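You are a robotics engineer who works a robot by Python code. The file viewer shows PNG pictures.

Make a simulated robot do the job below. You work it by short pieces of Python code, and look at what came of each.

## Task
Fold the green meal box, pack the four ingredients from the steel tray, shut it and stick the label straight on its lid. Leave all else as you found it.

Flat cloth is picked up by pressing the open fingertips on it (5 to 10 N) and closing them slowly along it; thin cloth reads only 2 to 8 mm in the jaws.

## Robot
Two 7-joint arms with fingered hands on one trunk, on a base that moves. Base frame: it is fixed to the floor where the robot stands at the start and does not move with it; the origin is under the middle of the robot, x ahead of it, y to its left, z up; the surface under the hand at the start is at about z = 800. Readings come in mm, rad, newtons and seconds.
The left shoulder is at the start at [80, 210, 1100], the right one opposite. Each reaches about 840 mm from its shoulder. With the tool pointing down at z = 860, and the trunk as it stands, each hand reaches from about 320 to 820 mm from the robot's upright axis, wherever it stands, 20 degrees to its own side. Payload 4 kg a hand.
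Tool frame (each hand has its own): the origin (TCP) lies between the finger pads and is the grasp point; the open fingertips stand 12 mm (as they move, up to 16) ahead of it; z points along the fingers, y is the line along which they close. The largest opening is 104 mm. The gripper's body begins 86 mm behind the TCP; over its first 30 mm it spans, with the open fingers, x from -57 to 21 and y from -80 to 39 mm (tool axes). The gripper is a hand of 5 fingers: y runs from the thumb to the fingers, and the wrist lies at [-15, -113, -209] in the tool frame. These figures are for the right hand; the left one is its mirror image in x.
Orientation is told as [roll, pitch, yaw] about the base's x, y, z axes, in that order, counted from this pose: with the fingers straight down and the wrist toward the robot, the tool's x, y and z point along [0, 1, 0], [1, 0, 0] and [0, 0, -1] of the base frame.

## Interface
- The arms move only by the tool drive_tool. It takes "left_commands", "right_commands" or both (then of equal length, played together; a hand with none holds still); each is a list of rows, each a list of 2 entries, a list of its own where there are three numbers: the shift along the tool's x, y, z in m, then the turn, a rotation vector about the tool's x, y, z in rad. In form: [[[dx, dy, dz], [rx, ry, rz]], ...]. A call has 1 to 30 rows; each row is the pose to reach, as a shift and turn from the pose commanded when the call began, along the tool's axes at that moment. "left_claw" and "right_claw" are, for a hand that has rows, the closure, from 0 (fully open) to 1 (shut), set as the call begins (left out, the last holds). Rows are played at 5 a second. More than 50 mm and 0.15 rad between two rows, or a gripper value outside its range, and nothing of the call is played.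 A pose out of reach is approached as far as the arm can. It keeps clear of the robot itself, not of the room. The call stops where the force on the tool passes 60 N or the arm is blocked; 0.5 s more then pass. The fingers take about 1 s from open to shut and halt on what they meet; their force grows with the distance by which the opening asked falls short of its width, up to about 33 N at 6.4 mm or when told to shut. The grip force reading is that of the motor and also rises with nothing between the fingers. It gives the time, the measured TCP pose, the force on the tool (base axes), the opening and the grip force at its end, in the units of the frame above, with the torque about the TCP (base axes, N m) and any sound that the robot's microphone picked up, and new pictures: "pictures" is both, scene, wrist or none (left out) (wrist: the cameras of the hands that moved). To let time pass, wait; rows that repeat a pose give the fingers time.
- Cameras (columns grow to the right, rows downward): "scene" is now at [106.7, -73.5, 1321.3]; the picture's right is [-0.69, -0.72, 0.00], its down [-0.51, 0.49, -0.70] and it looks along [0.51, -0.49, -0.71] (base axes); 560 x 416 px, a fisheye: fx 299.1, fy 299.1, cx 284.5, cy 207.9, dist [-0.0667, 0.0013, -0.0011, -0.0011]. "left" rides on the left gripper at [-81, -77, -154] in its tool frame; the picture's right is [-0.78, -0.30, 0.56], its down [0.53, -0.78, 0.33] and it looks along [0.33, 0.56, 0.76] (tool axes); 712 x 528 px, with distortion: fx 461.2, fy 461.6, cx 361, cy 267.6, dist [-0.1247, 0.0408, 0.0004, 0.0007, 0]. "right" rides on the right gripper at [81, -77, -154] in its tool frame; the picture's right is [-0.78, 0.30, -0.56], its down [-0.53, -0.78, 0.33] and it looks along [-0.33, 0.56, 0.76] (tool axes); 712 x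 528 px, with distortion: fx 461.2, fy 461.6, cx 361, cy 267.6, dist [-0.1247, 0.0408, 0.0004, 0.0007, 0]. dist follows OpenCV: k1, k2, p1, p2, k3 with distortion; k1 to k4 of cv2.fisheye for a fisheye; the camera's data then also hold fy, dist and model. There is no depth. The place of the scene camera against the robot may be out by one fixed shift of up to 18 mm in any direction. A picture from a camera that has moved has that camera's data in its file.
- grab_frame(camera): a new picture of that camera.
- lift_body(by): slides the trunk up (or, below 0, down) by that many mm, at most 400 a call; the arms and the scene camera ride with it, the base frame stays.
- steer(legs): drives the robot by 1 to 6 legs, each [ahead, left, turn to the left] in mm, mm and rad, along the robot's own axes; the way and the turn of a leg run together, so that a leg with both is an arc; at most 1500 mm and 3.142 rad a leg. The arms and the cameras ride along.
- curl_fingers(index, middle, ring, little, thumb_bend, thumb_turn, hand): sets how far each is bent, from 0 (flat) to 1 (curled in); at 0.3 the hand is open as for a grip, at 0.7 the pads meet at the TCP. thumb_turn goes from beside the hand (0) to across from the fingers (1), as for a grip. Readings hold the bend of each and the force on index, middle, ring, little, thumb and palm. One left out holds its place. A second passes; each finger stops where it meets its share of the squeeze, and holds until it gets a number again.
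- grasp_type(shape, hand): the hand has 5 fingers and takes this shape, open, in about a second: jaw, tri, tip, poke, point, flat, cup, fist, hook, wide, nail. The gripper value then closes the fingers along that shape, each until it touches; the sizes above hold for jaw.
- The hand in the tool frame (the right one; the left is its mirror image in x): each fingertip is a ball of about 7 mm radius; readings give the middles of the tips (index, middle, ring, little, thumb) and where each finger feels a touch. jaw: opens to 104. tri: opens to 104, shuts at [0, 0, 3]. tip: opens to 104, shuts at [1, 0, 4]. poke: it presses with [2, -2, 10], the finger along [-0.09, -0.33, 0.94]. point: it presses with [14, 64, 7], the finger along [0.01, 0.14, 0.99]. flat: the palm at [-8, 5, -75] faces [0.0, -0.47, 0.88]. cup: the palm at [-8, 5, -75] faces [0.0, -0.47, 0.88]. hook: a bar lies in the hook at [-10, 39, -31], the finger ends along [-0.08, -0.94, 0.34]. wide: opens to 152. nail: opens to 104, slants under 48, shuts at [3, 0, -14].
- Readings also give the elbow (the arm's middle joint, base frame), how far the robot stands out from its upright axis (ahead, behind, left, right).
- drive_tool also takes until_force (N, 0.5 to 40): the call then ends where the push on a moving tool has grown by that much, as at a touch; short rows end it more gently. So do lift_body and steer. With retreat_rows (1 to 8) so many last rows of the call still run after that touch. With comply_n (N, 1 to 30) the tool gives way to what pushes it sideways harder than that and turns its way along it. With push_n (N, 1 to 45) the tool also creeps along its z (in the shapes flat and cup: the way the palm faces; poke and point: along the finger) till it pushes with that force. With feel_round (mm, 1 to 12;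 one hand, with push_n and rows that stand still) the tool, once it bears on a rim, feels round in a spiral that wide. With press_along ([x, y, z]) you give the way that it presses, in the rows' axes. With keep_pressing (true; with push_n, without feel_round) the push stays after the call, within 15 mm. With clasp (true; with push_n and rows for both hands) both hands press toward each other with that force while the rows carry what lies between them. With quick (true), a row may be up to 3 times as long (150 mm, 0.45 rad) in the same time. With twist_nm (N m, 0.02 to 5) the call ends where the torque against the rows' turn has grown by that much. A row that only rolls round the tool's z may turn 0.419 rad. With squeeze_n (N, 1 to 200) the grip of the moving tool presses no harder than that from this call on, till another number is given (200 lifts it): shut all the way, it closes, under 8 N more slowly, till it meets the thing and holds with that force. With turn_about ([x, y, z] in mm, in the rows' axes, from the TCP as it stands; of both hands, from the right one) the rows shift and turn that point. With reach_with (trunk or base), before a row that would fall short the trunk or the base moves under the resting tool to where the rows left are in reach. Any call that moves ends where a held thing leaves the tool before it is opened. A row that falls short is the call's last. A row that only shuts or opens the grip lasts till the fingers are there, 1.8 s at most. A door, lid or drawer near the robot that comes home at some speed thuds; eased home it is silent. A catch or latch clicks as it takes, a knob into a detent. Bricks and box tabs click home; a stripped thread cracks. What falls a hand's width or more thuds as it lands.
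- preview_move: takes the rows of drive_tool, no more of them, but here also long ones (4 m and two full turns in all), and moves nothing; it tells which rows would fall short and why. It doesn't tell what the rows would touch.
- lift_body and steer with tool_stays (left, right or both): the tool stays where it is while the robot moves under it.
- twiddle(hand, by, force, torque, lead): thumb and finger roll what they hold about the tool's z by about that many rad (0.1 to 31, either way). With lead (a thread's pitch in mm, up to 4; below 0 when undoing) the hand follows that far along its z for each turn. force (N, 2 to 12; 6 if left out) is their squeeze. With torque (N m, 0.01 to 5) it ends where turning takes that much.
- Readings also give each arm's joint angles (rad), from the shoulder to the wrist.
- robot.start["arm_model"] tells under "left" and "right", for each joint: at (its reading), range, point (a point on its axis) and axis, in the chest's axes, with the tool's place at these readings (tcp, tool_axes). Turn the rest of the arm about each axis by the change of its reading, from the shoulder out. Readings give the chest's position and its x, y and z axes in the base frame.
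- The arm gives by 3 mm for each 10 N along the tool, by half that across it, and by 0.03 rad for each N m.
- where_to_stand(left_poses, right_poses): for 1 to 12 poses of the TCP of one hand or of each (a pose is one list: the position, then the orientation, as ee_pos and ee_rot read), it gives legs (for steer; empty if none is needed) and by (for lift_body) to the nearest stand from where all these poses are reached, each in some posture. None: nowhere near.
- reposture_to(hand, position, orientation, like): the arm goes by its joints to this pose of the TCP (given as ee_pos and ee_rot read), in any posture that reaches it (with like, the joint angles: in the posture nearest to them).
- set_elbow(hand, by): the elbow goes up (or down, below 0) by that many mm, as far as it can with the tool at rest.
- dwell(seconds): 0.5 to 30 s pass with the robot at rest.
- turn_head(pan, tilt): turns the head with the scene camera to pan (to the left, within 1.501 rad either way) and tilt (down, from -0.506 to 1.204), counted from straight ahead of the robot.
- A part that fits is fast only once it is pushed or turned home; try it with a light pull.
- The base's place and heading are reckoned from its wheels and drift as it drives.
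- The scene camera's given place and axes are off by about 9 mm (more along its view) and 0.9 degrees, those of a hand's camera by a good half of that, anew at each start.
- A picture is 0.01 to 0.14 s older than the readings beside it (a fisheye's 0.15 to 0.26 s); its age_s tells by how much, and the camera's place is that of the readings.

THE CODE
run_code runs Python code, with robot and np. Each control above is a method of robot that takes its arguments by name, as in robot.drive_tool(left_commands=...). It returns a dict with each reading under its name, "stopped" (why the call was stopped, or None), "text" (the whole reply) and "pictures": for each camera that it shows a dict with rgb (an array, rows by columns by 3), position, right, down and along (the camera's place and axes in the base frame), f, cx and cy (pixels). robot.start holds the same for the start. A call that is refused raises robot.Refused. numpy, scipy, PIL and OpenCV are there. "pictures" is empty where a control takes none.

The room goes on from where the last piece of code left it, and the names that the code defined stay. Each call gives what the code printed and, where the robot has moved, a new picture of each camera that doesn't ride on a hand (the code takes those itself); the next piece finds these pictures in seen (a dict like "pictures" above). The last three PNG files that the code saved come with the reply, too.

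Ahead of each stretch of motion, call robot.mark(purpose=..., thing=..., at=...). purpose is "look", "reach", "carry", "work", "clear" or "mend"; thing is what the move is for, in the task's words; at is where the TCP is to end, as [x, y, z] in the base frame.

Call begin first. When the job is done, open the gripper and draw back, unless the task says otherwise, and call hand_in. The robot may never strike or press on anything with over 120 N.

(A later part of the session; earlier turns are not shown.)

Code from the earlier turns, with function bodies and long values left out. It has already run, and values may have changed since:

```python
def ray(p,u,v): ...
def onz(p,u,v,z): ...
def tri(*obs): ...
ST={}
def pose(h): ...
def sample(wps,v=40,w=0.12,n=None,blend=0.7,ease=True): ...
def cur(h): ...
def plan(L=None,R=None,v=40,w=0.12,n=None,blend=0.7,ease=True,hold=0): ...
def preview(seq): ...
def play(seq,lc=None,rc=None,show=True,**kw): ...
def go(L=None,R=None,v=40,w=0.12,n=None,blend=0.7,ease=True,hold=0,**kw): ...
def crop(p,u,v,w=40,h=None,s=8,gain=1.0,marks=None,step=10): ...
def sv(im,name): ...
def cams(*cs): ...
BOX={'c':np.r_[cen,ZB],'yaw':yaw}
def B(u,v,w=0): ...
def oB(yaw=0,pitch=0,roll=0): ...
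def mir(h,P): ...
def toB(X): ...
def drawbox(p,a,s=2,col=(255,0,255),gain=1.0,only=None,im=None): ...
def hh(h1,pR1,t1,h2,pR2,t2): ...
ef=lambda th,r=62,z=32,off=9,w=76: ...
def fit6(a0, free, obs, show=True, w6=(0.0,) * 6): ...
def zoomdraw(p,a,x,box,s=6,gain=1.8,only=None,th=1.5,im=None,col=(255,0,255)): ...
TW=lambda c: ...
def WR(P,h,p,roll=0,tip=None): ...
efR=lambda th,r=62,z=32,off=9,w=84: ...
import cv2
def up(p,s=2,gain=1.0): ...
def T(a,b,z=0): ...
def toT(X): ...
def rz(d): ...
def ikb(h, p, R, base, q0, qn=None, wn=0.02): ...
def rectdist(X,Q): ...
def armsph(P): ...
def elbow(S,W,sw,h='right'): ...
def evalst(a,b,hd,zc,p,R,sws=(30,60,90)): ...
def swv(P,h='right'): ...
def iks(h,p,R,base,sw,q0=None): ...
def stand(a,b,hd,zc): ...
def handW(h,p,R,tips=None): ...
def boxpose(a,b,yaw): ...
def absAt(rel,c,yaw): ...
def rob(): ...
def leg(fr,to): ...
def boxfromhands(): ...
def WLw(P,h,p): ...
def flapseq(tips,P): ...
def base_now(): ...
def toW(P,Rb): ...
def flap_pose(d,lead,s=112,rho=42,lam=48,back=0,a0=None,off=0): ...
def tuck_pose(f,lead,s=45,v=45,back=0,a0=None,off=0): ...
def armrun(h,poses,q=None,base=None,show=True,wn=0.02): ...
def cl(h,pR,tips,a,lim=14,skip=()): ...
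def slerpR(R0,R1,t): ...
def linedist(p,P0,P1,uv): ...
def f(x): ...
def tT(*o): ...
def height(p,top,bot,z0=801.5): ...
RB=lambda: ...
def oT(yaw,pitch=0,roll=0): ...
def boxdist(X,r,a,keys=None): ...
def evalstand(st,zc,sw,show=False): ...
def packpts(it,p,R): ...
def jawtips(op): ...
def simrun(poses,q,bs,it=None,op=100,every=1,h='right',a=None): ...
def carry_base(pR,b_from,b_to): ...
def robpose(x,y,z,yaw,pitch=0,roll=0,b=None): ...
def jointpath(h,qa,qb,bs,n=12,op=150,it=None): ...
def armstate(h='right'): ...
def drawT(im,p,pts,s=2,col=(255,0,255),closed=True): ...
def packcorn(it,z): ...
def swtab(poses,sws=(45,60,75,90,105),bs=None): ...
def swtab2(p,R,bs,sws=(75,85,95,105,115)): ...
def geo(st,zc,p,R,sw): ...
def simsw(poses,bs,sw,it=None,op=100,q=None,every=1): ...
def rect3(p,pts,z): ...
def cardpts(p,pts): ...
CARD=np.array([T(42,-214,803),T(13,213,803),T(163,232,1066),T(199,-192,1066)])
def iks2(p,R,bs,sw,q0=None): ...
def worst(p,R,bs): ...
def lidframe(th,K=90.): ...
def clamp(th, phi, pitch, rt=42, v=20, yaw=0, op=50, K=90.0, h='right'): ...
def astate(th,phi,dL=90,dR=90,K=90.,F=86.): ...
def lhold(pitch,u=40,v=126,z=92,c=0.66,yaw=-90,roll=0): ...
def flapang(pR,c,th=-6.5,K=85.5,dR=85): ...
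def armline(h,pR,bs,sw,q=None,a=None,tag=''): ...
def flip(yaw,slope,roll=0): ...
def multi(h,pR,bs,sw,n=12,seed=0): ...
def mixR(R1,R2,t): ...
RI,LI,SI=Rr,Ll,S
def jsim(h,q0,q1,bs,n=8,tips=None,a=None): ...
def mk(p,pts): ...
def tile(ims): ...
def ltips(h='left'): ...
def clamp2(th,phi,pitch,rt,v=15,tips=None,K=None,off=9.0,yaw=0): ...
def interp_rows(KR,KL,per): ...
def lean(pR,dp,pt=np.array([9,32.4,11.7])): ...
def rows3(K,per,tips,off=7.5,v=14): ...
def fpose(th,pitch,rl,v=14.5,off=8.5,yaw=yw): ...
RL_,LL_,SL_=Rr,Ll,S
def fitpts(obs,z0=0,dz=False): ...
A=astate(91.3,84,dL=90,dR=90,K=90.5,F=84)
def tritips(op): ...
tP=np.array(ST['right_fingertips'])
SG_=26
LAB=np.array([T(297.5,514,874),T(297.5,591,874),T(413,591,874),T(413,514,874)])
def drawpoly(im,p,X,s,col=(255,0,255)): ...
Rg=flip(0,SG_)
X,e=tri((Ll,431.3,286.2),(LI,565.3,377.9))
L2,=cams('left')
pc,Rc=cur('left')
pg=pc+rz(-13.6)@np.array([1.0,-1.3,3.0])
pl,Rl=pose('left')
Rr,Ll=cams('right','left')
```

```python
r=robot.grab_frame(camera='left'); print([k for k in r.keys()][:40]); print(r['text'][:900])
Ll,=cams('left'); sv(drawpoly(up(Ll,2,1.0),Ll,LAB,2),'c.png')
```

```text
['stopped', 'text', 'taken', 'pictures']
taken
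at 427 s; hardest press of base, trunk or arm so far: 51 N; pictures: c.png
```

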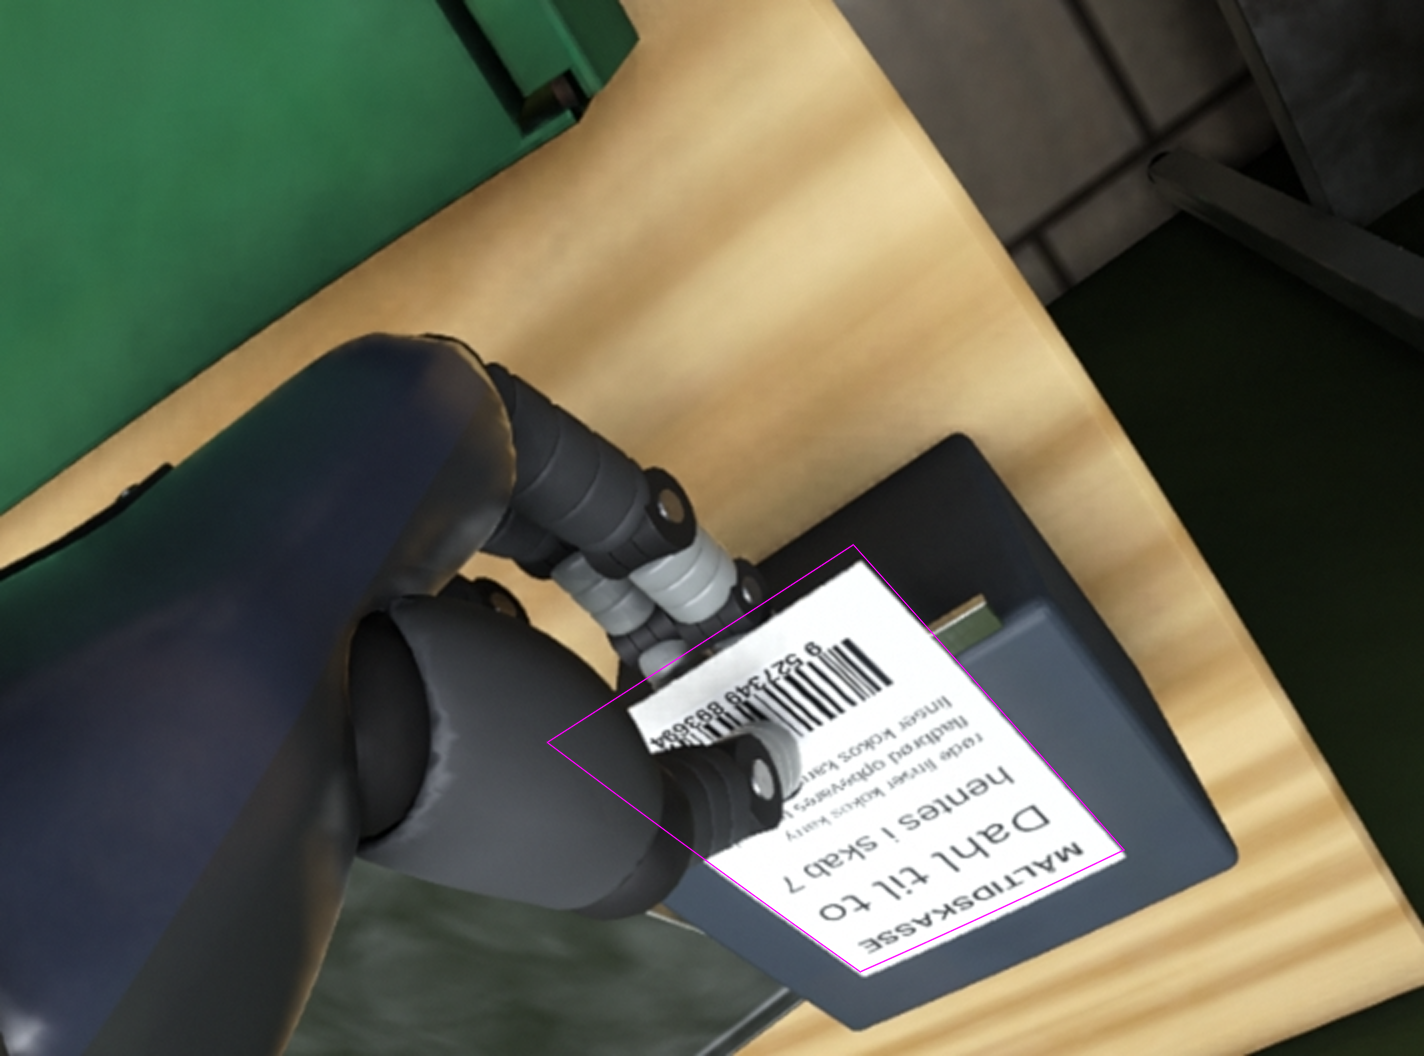

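```python
r=play({'left':[cur('left')]*2},lc=1.0)
pl,Rl=pose('left'); print(toT(pl).round(1), toT(pl+np.array(ST['left_fingertips'])@Rl.T).round(1), ST['left_fingertips'],ST['left_grasp_force'])
Rr,Ll=cams('right','left'); sv(drawpoly(up(Ll,2,1.0),Ll,LAB,2),'c.png'); sv(crop(Rr,440,150,80,70,6,1.2,step=20),'b.png')
```

```text
! left off by [ 0.7  2.8 -1.1]
t 428.3 stopped None
  left p [881.3 465.  878.2] rpy° [ -0.5  64.1 165.8] F [0.7, -0.1, 1.7] T [-0.05, -0.06, -0.01] open 0.0 ff [7.1, 3.7, 0.1, 0.1, 13.7, 0.0] elb [651.7, 758.0, 1154.2]
  | left_mean force: [0.37, 0.0, 1.14]
  | left_touch: [[-8.1, -3.2, 1.5], [10.0, -2.3, 1.0], -, -, [-0.3, -3.6, 4.0]]
  | right_mean force: [0.27, -0.12, 0.3]
  | left joints allow a turn about the tool's z of: [1.222, -4.538]
  | hardest press of base, trunk or arm so far: 51 N
[310.5 553.5 878.2] [[313.4 562.4 875. ]
 [311.4 544.  875.5]
 [260.  527.9 911.1]
 [254.  517.8 913.9]
 [316.6 553.3 886.1]] [[-8.9, 1.7, 4.0], [9.6, 2.0, 1.9], [25.7, -7.7, -59.8], [35.8, -7.6, -66.4], [0.2, -9.7, 2.0]] 14.8
at 428 s; hardest press of base, trunk or arm so far: 51 N; pictures: scene, c.png, b.png
```

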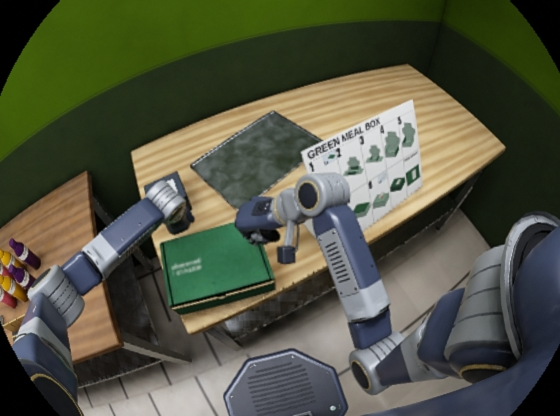

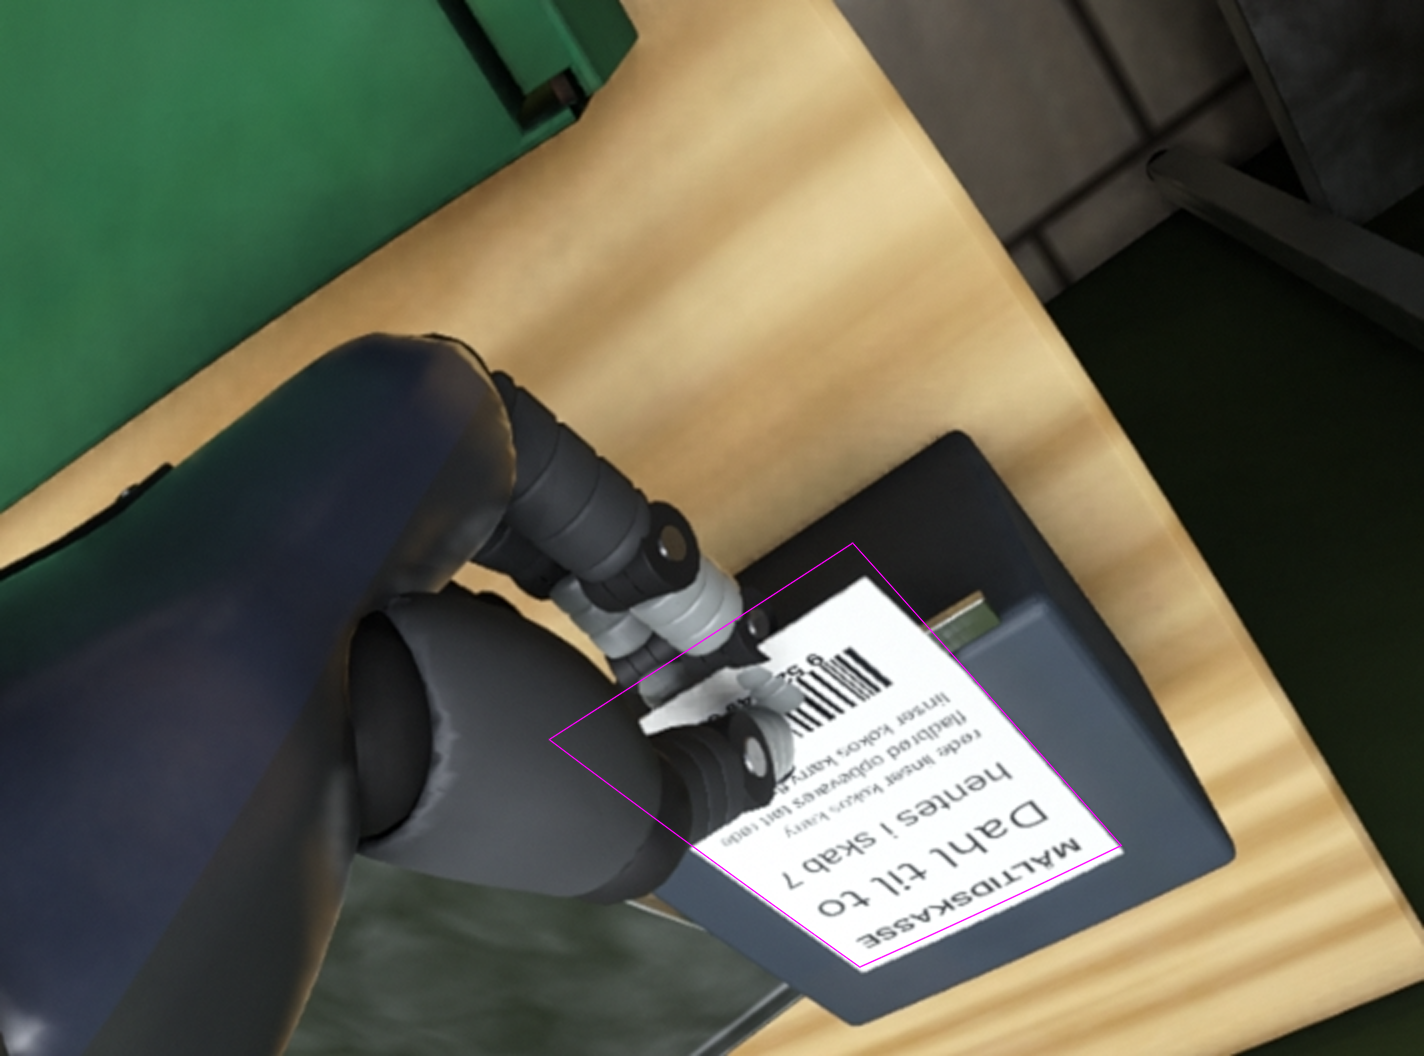

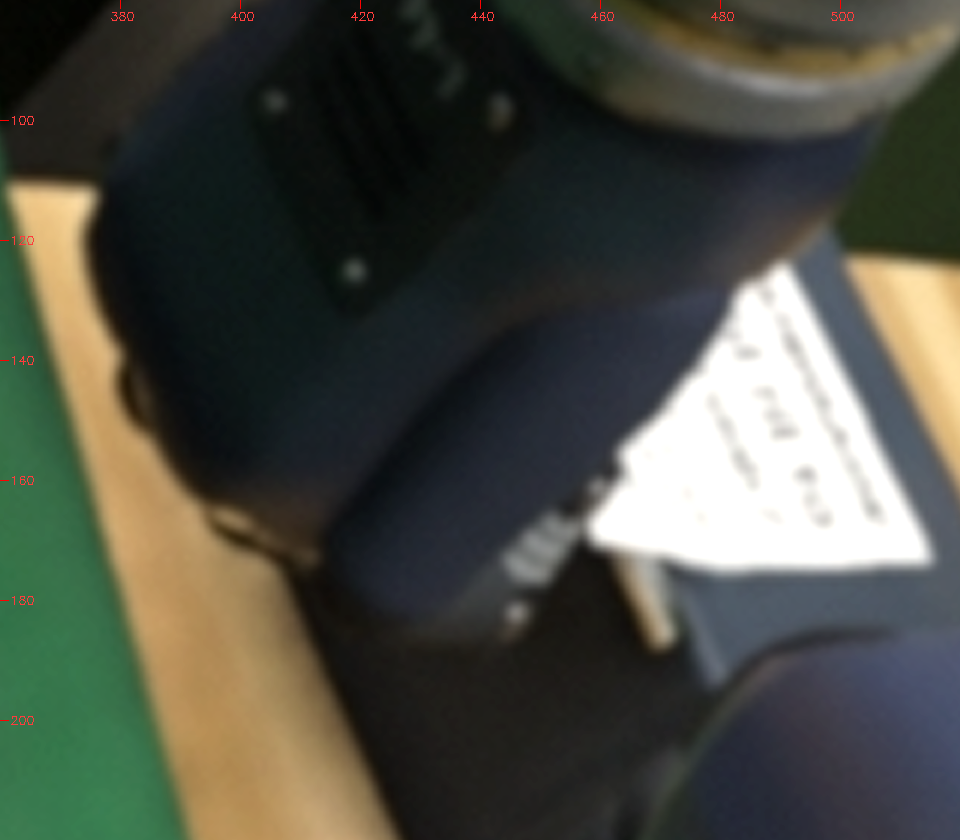

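```python
pc,Rc=cur('left'); dT=lambda a_,z_,b_=0: rz(-13.6)@np.array([a_,b_,z_],float)
robot.mark(purpose='carry',thing='label',at=[float(x) for x in B(-45,-18,115)])
r=go(L=[(pc+dT(6,18),Rc),(pc+dT(18,50),Rc),(pc+dT(22,80),Rc)],v=12,until_force=7)
pl,Rl=pose('left'); print(toT(pl).round(1), ST['left_fingertips'],ST['left_grasp_force'])
S,Rr,Ll=cams('scene','right','left'); sv(up(Ll,2,1.0),'c.png'); sv(crop(Rr,500,110,110,100,5,1.2,step=20),'b.png')
```

```text
t 432.2 stopped None
  left p [900.8 457.5 956.9] rpy° [ -0.6  63.8 165.7] F [0.0, -0.1, 0.4] T [0.0, -0.01, -0.01] open 0.0 ff [6.9, 5.3, 0.1, 0.1, 12.4, 0.1] elb [675.6, 765.2, 1185.6]
  | left_touch: [[-7.8, -2.0, 3.2], [10.7, -2.4, 2.8], -, -, [-0.3, -1.9, 3.1]]
  | left joints allow a turn about the tool's z of: [2.269, -1.745]
  | hardest press of base, trunk or arm so far: 51 N
[331.3 550.8 956.9] [[-8.1, 1.9, 4.4], [9.4, 2.8, 3.4], [25.6, -3.9, -66.0], [36.7, -5.8, -70.3], [0.4, -7.9, 1.8]] 15.0
at 432 s; hardest press of base, trunk or arm so far: 51 N; pictures: scene, c.png, b.png
```

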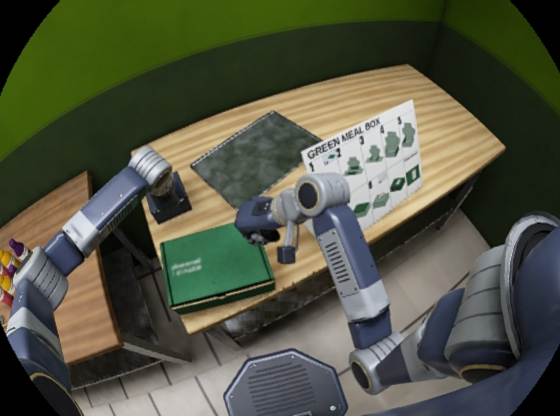

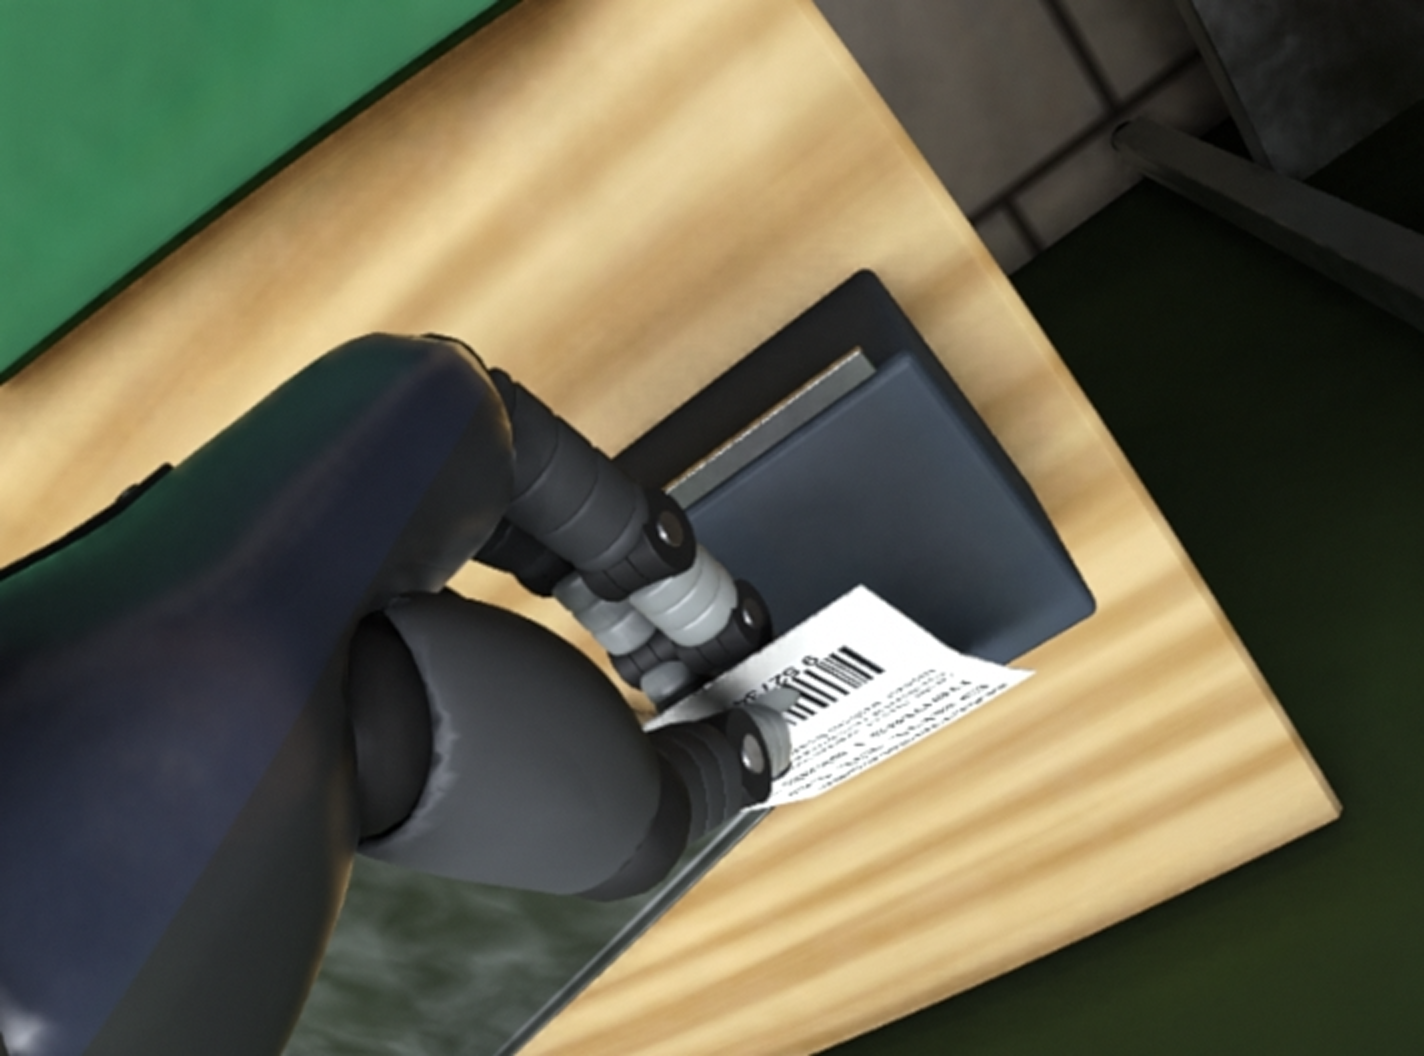

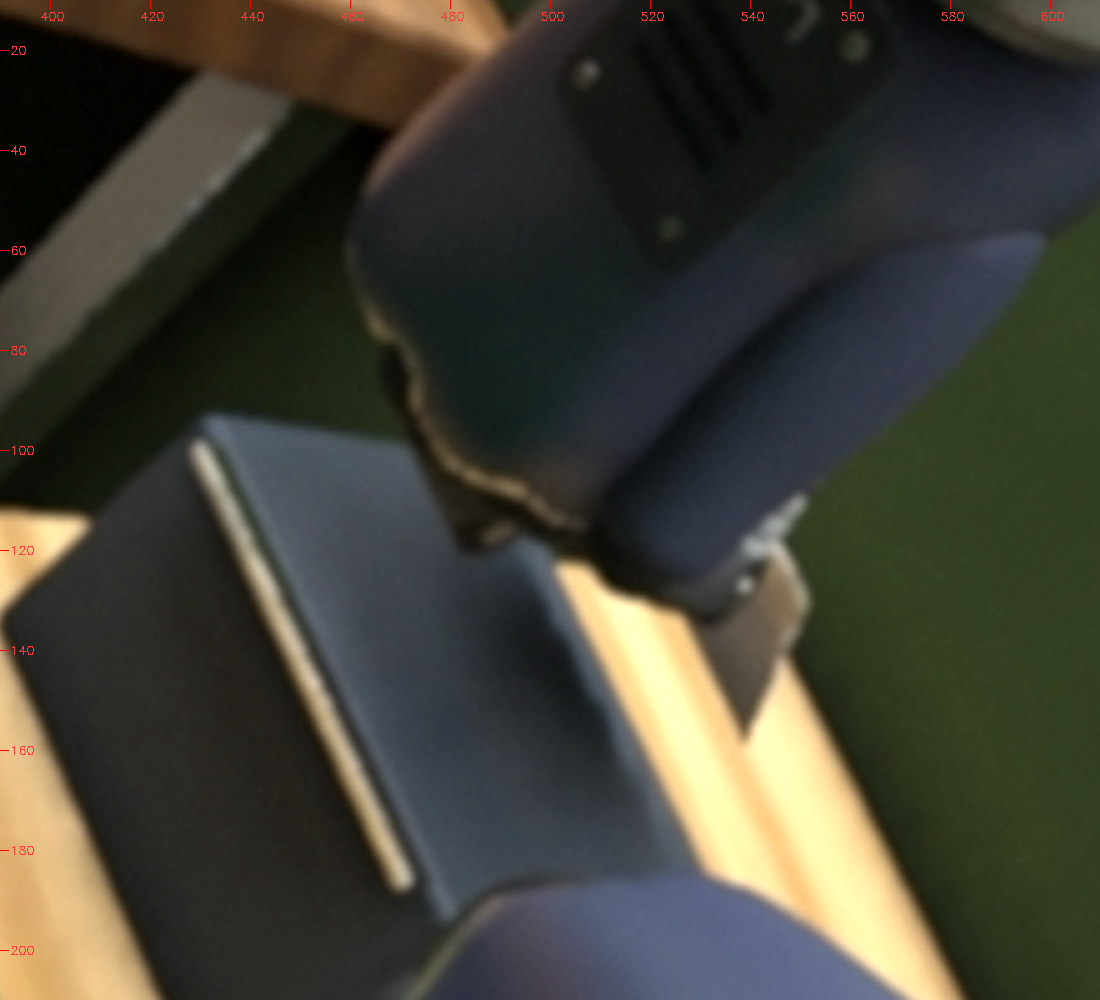

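```python
LN,RN=Ll,Rr
sv(crop(LN,425,350,110,70,6,0.9,step=10),'a.png')
pl,Rl=pose('left'); toL=lambda X:(X-pl)@Rl
for uv in ((385,404),(395,401),(405,399)):
    X,e=tri((LN,*uv),(RN,539.2,158.5)); print(uv,toL(X).round(1),toT(X).round(0),np.round(e,1))
def onx(p,u,v,x):
    d=ray(p,u,v)@Rl; o=toL(np.array(p['position'])); return o+d*(x-o[0])/d[0]
for uv in ((430.5,293),(452,308),(477,326),(497,331),(517.5,335.5)): print(uv,onx(LN,*uv,-38).round(1))
for uv in ((539.2,158.5),(546,142),(551.5,130),(547,120)): print('R',uv,onx(RN,*uv,38.7).round(1))
```

```text
(385, 404) [41.2  8.1 85.1] [404. 510. 912.] [2.7 2.7]
(395, 401) [38.8  8.6 93. ] [411. 512. 908.] [1.7 1.7]
(405, 399) [ 36.5   8.9 101.2] [418. 514. 904.] [0.9 0.9]
(430.5, 293) [-38.   -0.8 -11.3]
(452, 308) [-38.   -1.5   6.1]
(477, 326) [-38.   -2.9  30.1]
(497, 331) [-38.    3.4  63.9]
(517.5, 335.5) [-38.   13.1 113.2]
R (539.2, 158.5) [38.7 10.2 90.2]
R (546, 142) [38.7  0.6 44.1]
R (551.5, 130) [38.7 -5.9 16.5]
R (547, 120) [ 38.7  -3.2 -15.5]
at 432 s; hardest press of base, trunk or arm so far: 51 N; pictures: a.png
```

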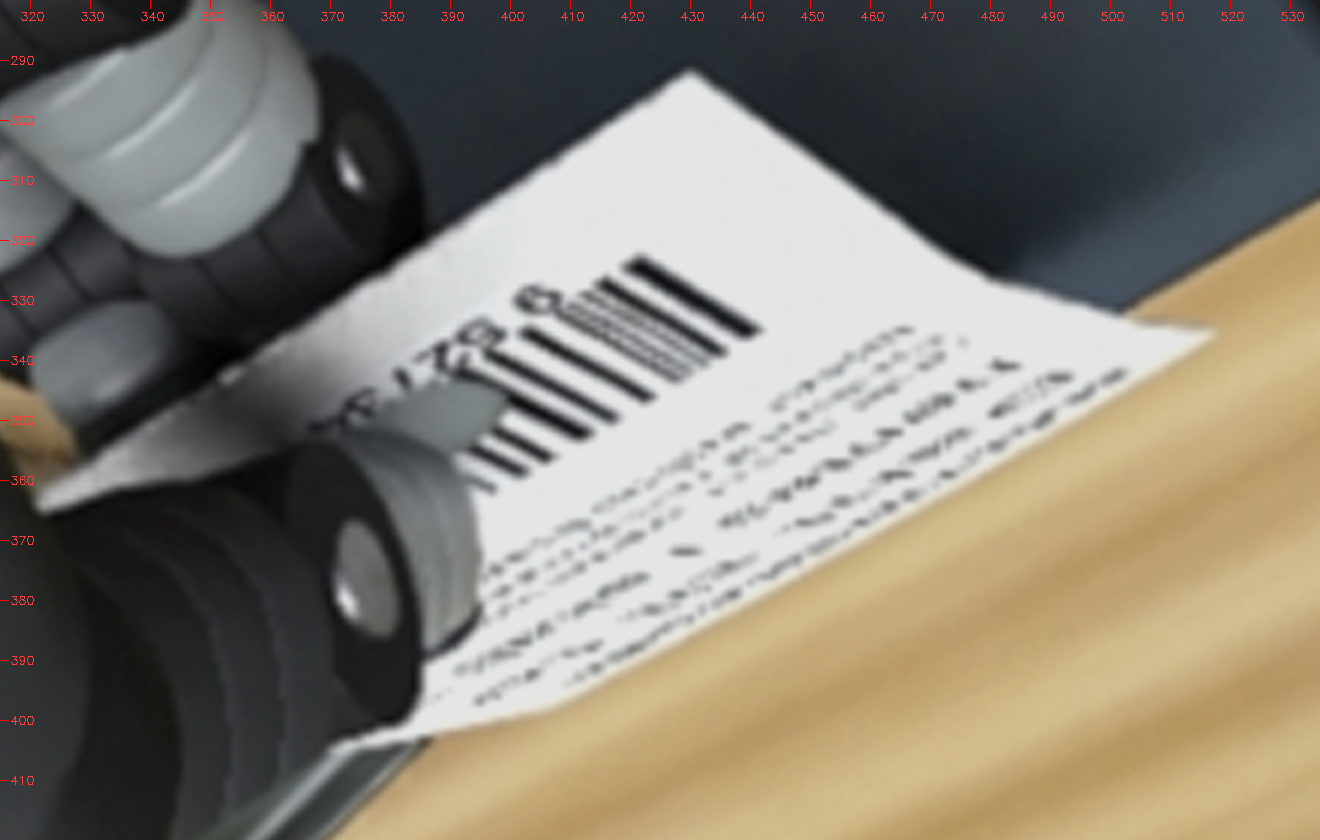

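```python
def edge(p,P0,P1,n=14,half=5,sign=None):
    # refine an image edge between two pixel points: strongest gradient across the line
    g=cv2.GaussianBlur(p['rgb'].astype(np.float32),(0,0),0.8); P0=np.array(P0,float);P1=np.array(P1,float); e=(P1-P0)/np.linalg.norm(P1-P0); nn=np.array([-e[1],e[0]]); out=[]
    for t in np.linspace(0,1,n):
        c=P0+(P1-P0)*t; ss=np.arange(-half,half+.01,0.1); pts=(c+np.outer(ss,nn)).astype(np.float32)
        v=np.mean([cv2.remap(g,(pts[:,0]+k*e[0]).astype(np.float32)[None],(pts[:,1]+k*e[1]).astype(np.float32)[None],cv2.INTER_CUBIC)[0] for k in (-2,-1,0,1,2)],0).sum(1)
        d=np.gradient(cv2.GaussianBlur(v[None],(0,0),3)[0]); d=np.abs(d) if sign is None else d*sign
        out.append(c+nn*ss[d.argmax()])
    return np.array(out)
def lidz(u): return 83-(85.8-u)*np.tan(np.radians(1.3))
def onlid(p,uv,dz=0):
    X=toB(onz(p,uv[0],uv[1],803+81))
    for i in range(3): X=toB(onz(p,uv[0],uv[1],803+lidz(X[0])+dz))
    return X
def linefit(X,along):
    o=1-along; k=np.polyfit(X[:,along],X[:,o],1); res=X[:,o]-np.polyval(k,X[:,along]); ang=np.degrees(np.arctan(k[0]))*(1 if along==0 else -1)
    return round(ang,2),round(k[1],1),round(res.std(),2)
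E={'front':(edge(RN,(128.5,40),(154,415),half=4),1),'back':(edge(RN,(355,92),(401,258),half=4),1),'right':(edge(RN,(170,425),(335,399),half=2.5),0),'left':(edge(RN,(135,29.5),(335,78),half=2.5),0),'wallR':(edge(RN,(160,454),(340,416),half=3),0)}
im=up(RN,2,1.1)
for k,(uv,al) in E.items():
    X=np.array([onlid(RN,x) for x in uv]); print(k,linefit(X,al))
    for x in uv: cv2.circle(im,(int(x[0]*2+.5),int(x[1]*2+.5)),2,(255,0,255),-1)
sv(im,'b.png'); print('logo',onlid(RN,(290,168)).round(0),onlid(RN,(262,72)).round(0))
```

```text
front (np.float64(-0.05), np.float64(-83.2), np.float64(0.23))
back (np.float64(-0.18), np.float64(86.9), np.float64(0.18))
right (np.float64(-2.24), np.float64(-120.7), np.float64(0.61))
left (np.float64(0.21), np.float64(115.7), np.float64(0.15))
wallR (np.float64(0.01), np.float64(-130.5), np.float64(0.07))
logo [12. 26. 81.] [  5. 104.  81.]
at 432 s; hardest press of base, trunk or arm so far: 51 N; pictures: b.png
```

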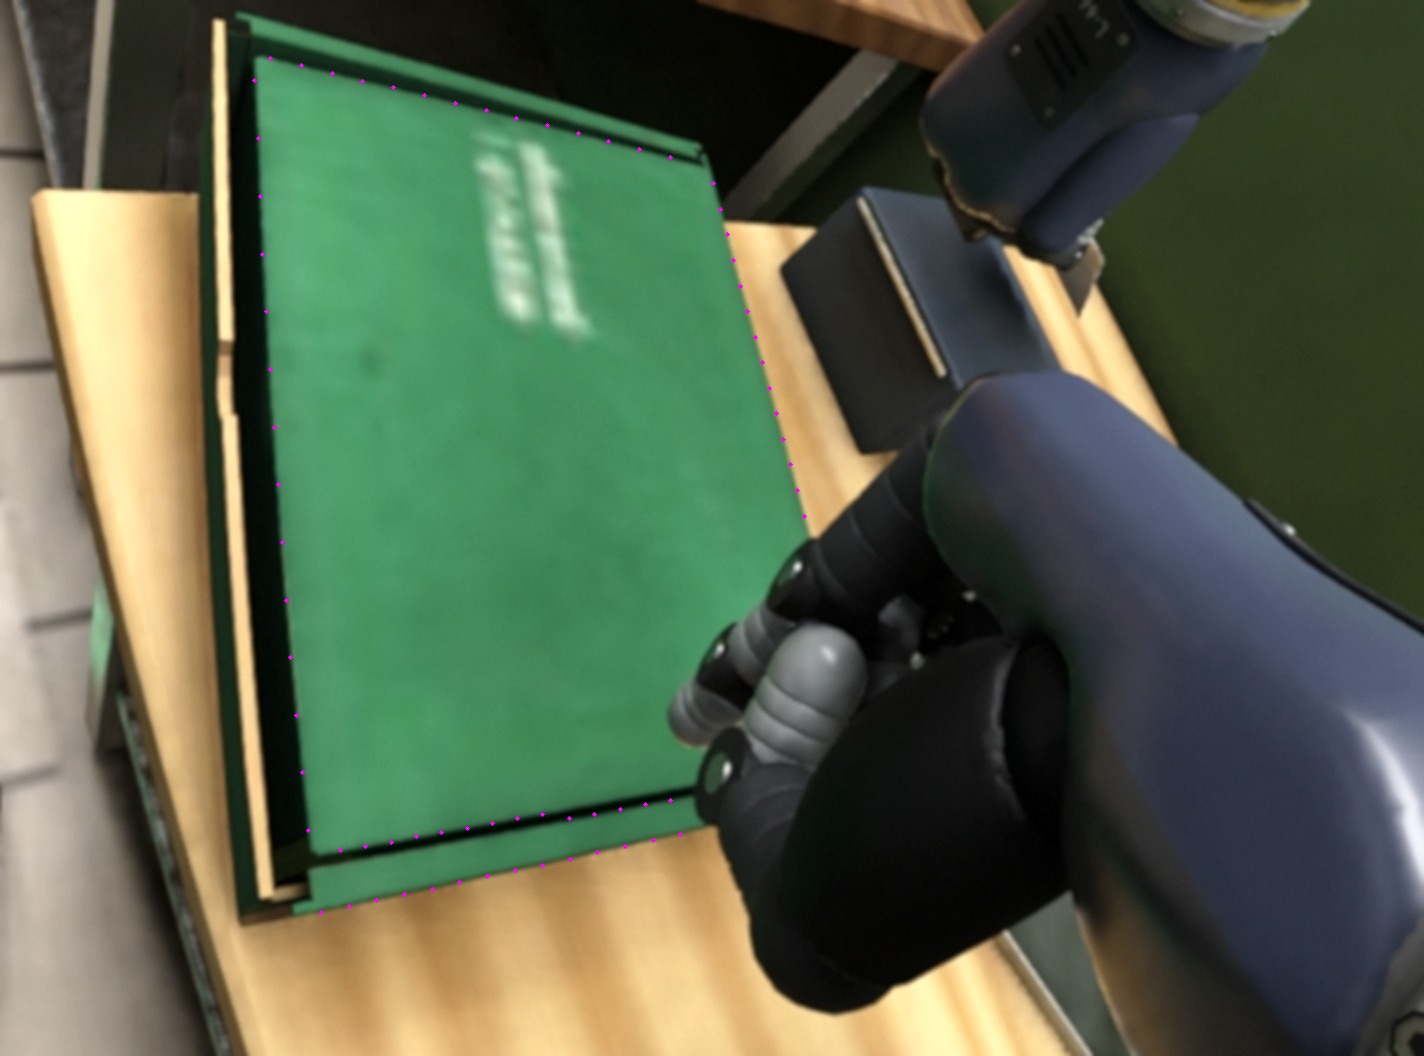

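```python
byaw=BOX['yaw']+13.6
Rput=flip(byaw,26)
tL=mir('left',np.array(ST['left_fingertips']))
PK=np.array([2,-2,10.])
def poke(u,v,z,yaw=85,pitch=10):
    R=oB(yaw,pitch); return (B(u,v,z)-R@PK,R)
hover=(B(-28,-20.5,150),Rput); low=(B(-39,-20.5,111),Rput)
def armsd(h1,q1P,h2,q2P):
    X,r=armsph(q1P);Y,s=armsph(q2P); return round((np.linalg.norm(X[:,None]-Y[None],axis=-1)-r[:,None]-s[None]).min())
for yw_,pt in ((70,10),(85,5),(85,15),(100,10),(100,20)):
    pk=poke(44,-19,83,yw_,pt); oR=armrun('right',sample([cur('right'),pk],40,0.13),show=False)[-1]; oL=armrun('left',sample([cur('left'),low],40,0.13),show=False)[-1]
    X2,r2=handW('right',*pk,tP); Xa,ra=armsph(oR[1])
    print(yw_,pt,hh('left',low,tL,'right',pk,tP),'arms',armsd('l',oL[1],'r',oR[1]),'card',round((rectdist(X2,CARD)-r2).min()),round((rectdist(Xa,CARD)-ra).min()),oR[0].round(2),worst(*pk,base_now()))
print(oL[0].round(2),toT(oL[1][3]).round(0),toT(oL[1][5]).round(0))
print(cl('left',low,tL,A,25))
```

```text
70 10 (26.0, 'wrist', 'cam') arms 48 card 89 91 [-0.68  0.38  0.57  1.27  0.57 -1.27 -1.24] ((90, 90), 459)
85 5 (53.7, 'T1.0', 'T0.8') arms 35 card 77 80 [-0.59  0.53  0.51  1.11  0.48 -1.46 -1.43] ((75, 90), 489)
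85 15 (54.9, 'T1.0', 'T0.9') arms 51 card 46 49 [-0.55  0.49  0.57  1.08  0.65 -1.46 -1.56] ((49, 90), 494)
100 10 (59.3, 'T0.9', 'palm') arms 37 card 49 53 [-0.48  0.64  0.48  0.89  0.53 -1.59 -1.71] ((45, 75), 524)
100 20 (59.9, 'T0.9', 'I0.3') arms 48 card 16 20 [-0.41  0.65  0.53  0.78  0.65 -1.62 -1.83] ((14, 90), 539)
[ 0.47  0.69 -1.94  1.77  0.16 -1.5  -1.56] [ -18.  788. 1113.] [ -77.  494. 1108.]
{'F': (5.2, 'M0.3'), 'lid': (-0.9, 'M0.6'), 'tuck': (1.8, 'M0.4')}
at 432 s; hardest press of base, trunk or arm so far: 51 N; pictures: none, as the robot has not moved
```

```python
SP=34; Rput=flip(byaw,SP); UF=59.6; VL=-20.5
def lay(h,Lc=None):
    Lc=102.3-0.8*(65-h)/35 if Lc is None else Lc
    return (B(UF-np.sqrt(Lc**2-h**2),VL,82.4+h),Rput)
h0=102*np.sin(np.radians(SP))+10*np.cos(np.radians(SP)); print(h0,toB(lay(h0)[0]),toB(lay(30)[0]))
hover=(lay(h0)[0]+[0,0,14],Rput); low=lay(30)
print(cl('left',low,tL,A,25))
for yw_,pt in ((80,8),(85,8),(90,8)):
    pk=poke(46,-22,83,yw_,pt); oR=armrun('right',sample([cur('right'),pk],40,0.13),show=False)[-1]; oL=armrun('left',sample([cur('left'),low],40,0.13),show=False)[-1]
    X2,r2=handW('right',*pk,tP); Xa,ra=armsph(oR[1])
    print(yw_,pt,hh('left',low,tL,'right',pk,tP),'arms',armsd('l',oL[1],'r',oR[1]),'card',round((rectdist(X2,CARD)-r2).min()),round((rectdist(Xa,CARD)-ra).min()))
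pk0=poke(38,-92,128,75,6)
pc,Rc=cur('left')
seq=plan(L=[(T(250,535,985),mixR(Rc,Rput,0.3)),(hover[0]+RB()@np.array([50,8,22]),mixR(Rc,Rput,0.85)),hover],R=[pk0],v=30,w=0.08)
oL=armrun('left',seq['left'],show=False); oR=armrun('right',seq['right'],show=False)
for l,r_,ol,or_ in zip(seq['left'],seq['right'],oL,oR):
    tip=l[0]+l[1]@np.array([0,10,102]); X2,r2=handW('right',*r_,tP); Xa,ra=armsph(or_[1])
    lab=np.array([l[0]+l[1]@np.array([x,10*(z/102)**2,z]) for x in (-40,0,38) for z in (-12,40,102)])
    print(toT(l[0]).round(0),'tip',toT(tip).round(0),'hh',hh('left',l,tL,'right',r_,tP)[0],'lab-R',round((np.linalg.norm(lab[:,None]-X2[None],axis=-1)-r2).min()),'arms',armsd('l',ol[1],'r',or_[1]),'card',round((rectdist(Xa,CARD)-ra).min()),round((rectdist(X2,CARD)-r2).min()),ol[0].round(2))
preview(seq)
```

```text
65.3280518795666 [-19.13 -20.5  147.73] [-37.37 -20.5  112.4 ]
{'F': (10.9, 'M0.4'), 'lid': (4.8, 'M0.6'), 'tuck': (7.8, 'M0.4')}
80 8 (36.5, 'wrist', 'cam') arms 47 card 71 74
85 8 (46.5, 'palm', 'cam') arms 45 card 64 67
90 8 (55.6, 'T0.8', 'palm') arms 43 card 58 62
[320. 548. 963.] tip [407. 548. 909.] hh 150.1 lab-R 229 arms 210 card 159 118 [ 0.45  1.03 -1.52  1.23  0.62 -1.22 -2.02]
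[294. 543. 971.] tip [380. 541. 916.] hh 134.7 lab-R 198 arms 192 card 150 114 [ 0.48  1.02 -1.54  1.34  0.61 -1.28 -1.99]
[268. 538. 979.] tip [354. 535. 923.] hh 107.2 lab-R 168 arms 176 card 141 111 [ 0.5   1.01 -1.56  1.45  0.61 -1.35 -1.95]
[243. 531. 984.] tip [327. 526. 927.] hh 80.7 lab-R 137 arms 162 card 132 108 [ 0.51  1.   -1.57  1.53  0.61 -1.4  -1.92]
[218. 520. 985.] tip [302. 513. 926.] hh 54.3 lab-R 105 arms 147 card 123 106 [ 0.5   0.99 -1.58  1.59  0.6  -1.45 -1.88]
[193. 508. 986.] tip [276. 500. 925.] hh 32.5 lab-R 74 arms 135 card 114 103 [ 0.47  0.97 -1.59  1.64  0.6  -1.49 -1.84]
[169. 497. 986.] tip [250. 487. 924.] hh 22.7 lab-R 43 arms 123 card 105 94 [ 0.44  0.96 -1.6   1.68  0.59 -1.53 -1.8 ]
[144. 485. 986.] tip [224. 474. 923.] hh 21.6 lab-R 18 arms 111 card 96 86 [ 0.4   0.94 -1.61  1.72  0.59 -1.57 -1.76]
[119. 480. 981.] tip [198. 468. 917.] hh 29.5 lab-R 14 arms 101 card 88 78 [ 0.39  0.91 -1.64  1.76  0.57 -1.59 -1.72]
[ 94. 480. 970.] tip [172. 467. 905.] hh 43.3 lab-R 14 arms 94 card 79 69 [ 0.39  0.87 -1.69  1.8   0.53 -1.6  -1.67]
[ 81. 480. 965.] tip [159. 466. 899.] hh 54.1 lab-R 26 arms 89 card 75 65 [ 0.39  0.85 -1.72  1.82  0.51 -1.6  -1.65]
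every row is in reach
left fingertips at the last pose, as now bent (base frame): [[646.0, 455.0, 957.0], [637.0, 440.0, 957.0], [582.0, 447.0, 1001.0], [575.0, 437.0, 1005.0], [646.0, 446.0, 967.0]]
right fingertips at the last pose, as now bent (base frame): [[664.0, 362.0, 937.0], [668.0, 347.0, 986.0], [678.0, 334.0, 993.0], [686.0, 325.0, 999.0], [657.0, 358.0, 980.0]]
at 432 s; hardest press of base, trunk or arm so far: 51 N; pictures: scene
```

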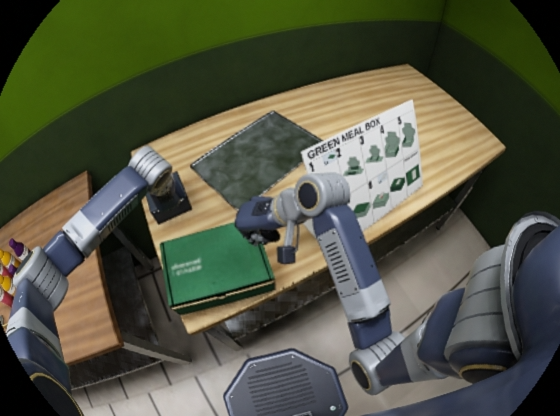

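```python
def chk(seq):
    oL=armrun('left',seq['left'],show=False); oR=armrun('right',seq['right'],show=False)
    for l,r_,ol,or_ in zip(seq['left'],seq['right'],oL,oR):
        tip=l[0]+l[1]@np.array([0,10,102]); X2,r2=handW('right',*r_,tP); Xa,ra=armsph(or_[1])
        lab=np.array([l[0]+l[1]@np.array([x,10*(z/102)**2,z]) for x in (-40,0,38) for z in (-12,15,40,70,102)])
        print(toB(l[0]).round(0),'tip',toB(tip).round(0),'hh',hh('left',l,tL,'right',r_,tP),'lab-R',round((np.linalg.norm(lab[:,None]-X2[None],axis=-1)-r2).min()),'arms',armsd('l',ol[1],'r',or_[1]),'card',round((rectdist(Xa,CARD)-ra).min()),round((rectdist(X2,CARD)-r2).min()))
pk0=poke(5,-122,122,72,4)
seq=plan(L=[(T(250,540,985),mixR(Rc,Rput,0.3)),(hover[0]+RB()@np.array([45,16,20]),mixR(Rc,Rput,0.85)),hover],R=[pk0],v=30,w=0.08)
chk(seq); preview(seq)
```

```text
[203.  89. 160.] tip [289. 104. 106.] hh (152.4, 'wrist', 'palm') lab-R 231 arms 212 card 160 118
[179.  81. 168.] tip [264.  95. 113.] hh (142.4, 'palm', 'I0.4') lab-R 205 arms 198 card 154 114
[154.  74. 176.] tip [239.  85. 120.] hh (120.4, 'palm', 'I0.4') lab-R 180 arms 187 card 148 111
[130.  63. 181.] tip [214.  73. 123.] hh (99.1, 'palm', 'I0.3') lab-R 155 arms 176 card 142 107
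[107.  49. 182.] tip [191.  57. 123.] hh (77.0, 'palm', 'I0.3') lab-R 128 arms 164 card 136 104
[ 85.  34. 182.] tip [167.  41. 122.] hh (57.7, 'palm', 'I0.2') lab-R 101 arms 153 card 130 101
[ 62.  19. 182.] tip [144.  24. 120.] hh (43.9, 'palm', 'I0.2') lab-R 76 arms 144 card 123 98
[ 39.   4. 181.] tip [120.   8. 119.] hh (39.1, 'L0.1', 'I0.1') lab-R 53 arms 134 card 117 95
[ 16.  -8. 177.] tip [ 96.  -6. 113.] hh (39.2, 'L0.4', 'I0.1') lab-R 37 arms 125 card 111 92
[ -7. -16. 167.] tip [ 72. -16. 102.] hh (48.6, 'L0.4', 'palm') lab-R 29 arms 116 card 105 89
[-19. -20. 162.] tip [ 60. -20.  96.] hh (53.1, 'M1.0', 'I0.4') lab-R 29 arms 110 card 102 87
every row is in reach
left fingertips at the last pose, as now bent (base frame): [[646.0, 455.0, 957.0], [637.0, 440.0, 957.0], [582.0, 447.0, 1001.0], [575.0, 437.0, 1005.0], [646.0, 446.0, 967.0]]
right fingertips at the last pose, as now bent (base frame): [[621.0, 348.0, 931.0], [626.0, 334.0, 981.0], [636.0, 321.0, 988.0], [643.0, 311.0, 994.0], [616.0, 345.0, 975.0]]
at 432 s; hardest press of base, trunk or arm so far: 51 N; pictures: scene
```

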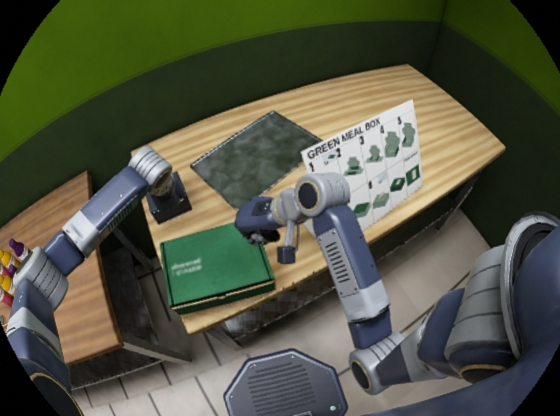

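```python
hover=(lay(h0)[0]+[0,0,17],Rput)
seq=plan(L=[(T(250,540,985),mixR(Rc,Rput,0.3)),(hover[0]+RB()@np.array([45,16,18]),mixR(Rc,Rput,0.85)),hover],R=[pk0],v=28,w=0.08)
robot.mark(purpose='carry',thing='label',at=[float(x) for x in low[0]])
r=play(seq); armstate('left'); armstate('right')
print(toB(pose('left')[0]).round(1))
S,Rr,Ll=cams('scene','right','left')
TGT=np.array([B(u_,v_,lidz(u_)) for u_,v_ in ((-56,-57.7),(-56,19.1),(59.6,19.1),(59.6,-57.7))])
sv(drawpoly(drawbox(Ll,A,2,only=('lid',),col=(255,255,0)),Ll,TGT,2),'c.png'); sv(drawpoly(drawbox(Rr,A,2,only=('lid',),col=(255,255,0)),Rr,TGT,2),'b.png')
```

```text
! left off by [ 1.2  1.7 -2.5]
  ! right off by [-2.9  0.3 -2.2]
t 434.7 stopped None
  left p [642.5 449.4 965.2] rpy° [ -1.   56.  155.3] F [-0.3, 0.5, 0.2] T [0.01, -0.01, 0.0] open 0.0 ff [6.8, 5.5, 0.0, 0.0, 12.2, 0.0] elb [647.3, 752.4, 1147.0]
  right p [621.9 345.  932.9] rpy° [ 0.3 -3.3 48.4] F [-0.2, 0.3, -0.3] T [-0.02, -0.01, 0.0] open 0.0 ff [0.1, 0.0, 0.0, 0.1, 0.0, 0.0] elb [304.6, 392.8, 1049.4]
  | left_touch: [[-7.9, -1.7, 4.6], [10.2, -1.5, 1.8], -, -, [0.0, -1.9, 2.5]]
  | left joints allow a turn about the tool's z of: [2.269, -1.571]
  | right joints allow a turn about the tool's z of: [1.571, -2.618]
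  | hardest press of base, trunk or arm so far: 51 N
q [ 0.41  0.85 -1.72  1.83  0.51 -1.61 -1.66] swivel 58.7 elbow [  16.  778. 1147.] card 302 box (223, 'oL') chest z 1340.6
q [-0.61  0.3   0.67  1.56  0.5  -1.63 -1.28] swivel -12.3 elbow [-233.  348. 1049.] card 104 box (187, 'F') chest z 1340.6
[-18.7 -18.5 162.2]
at 435 s; hardest press of base, trunk or arm so far: 51 N; pictures: scene, c.png, b.png
```

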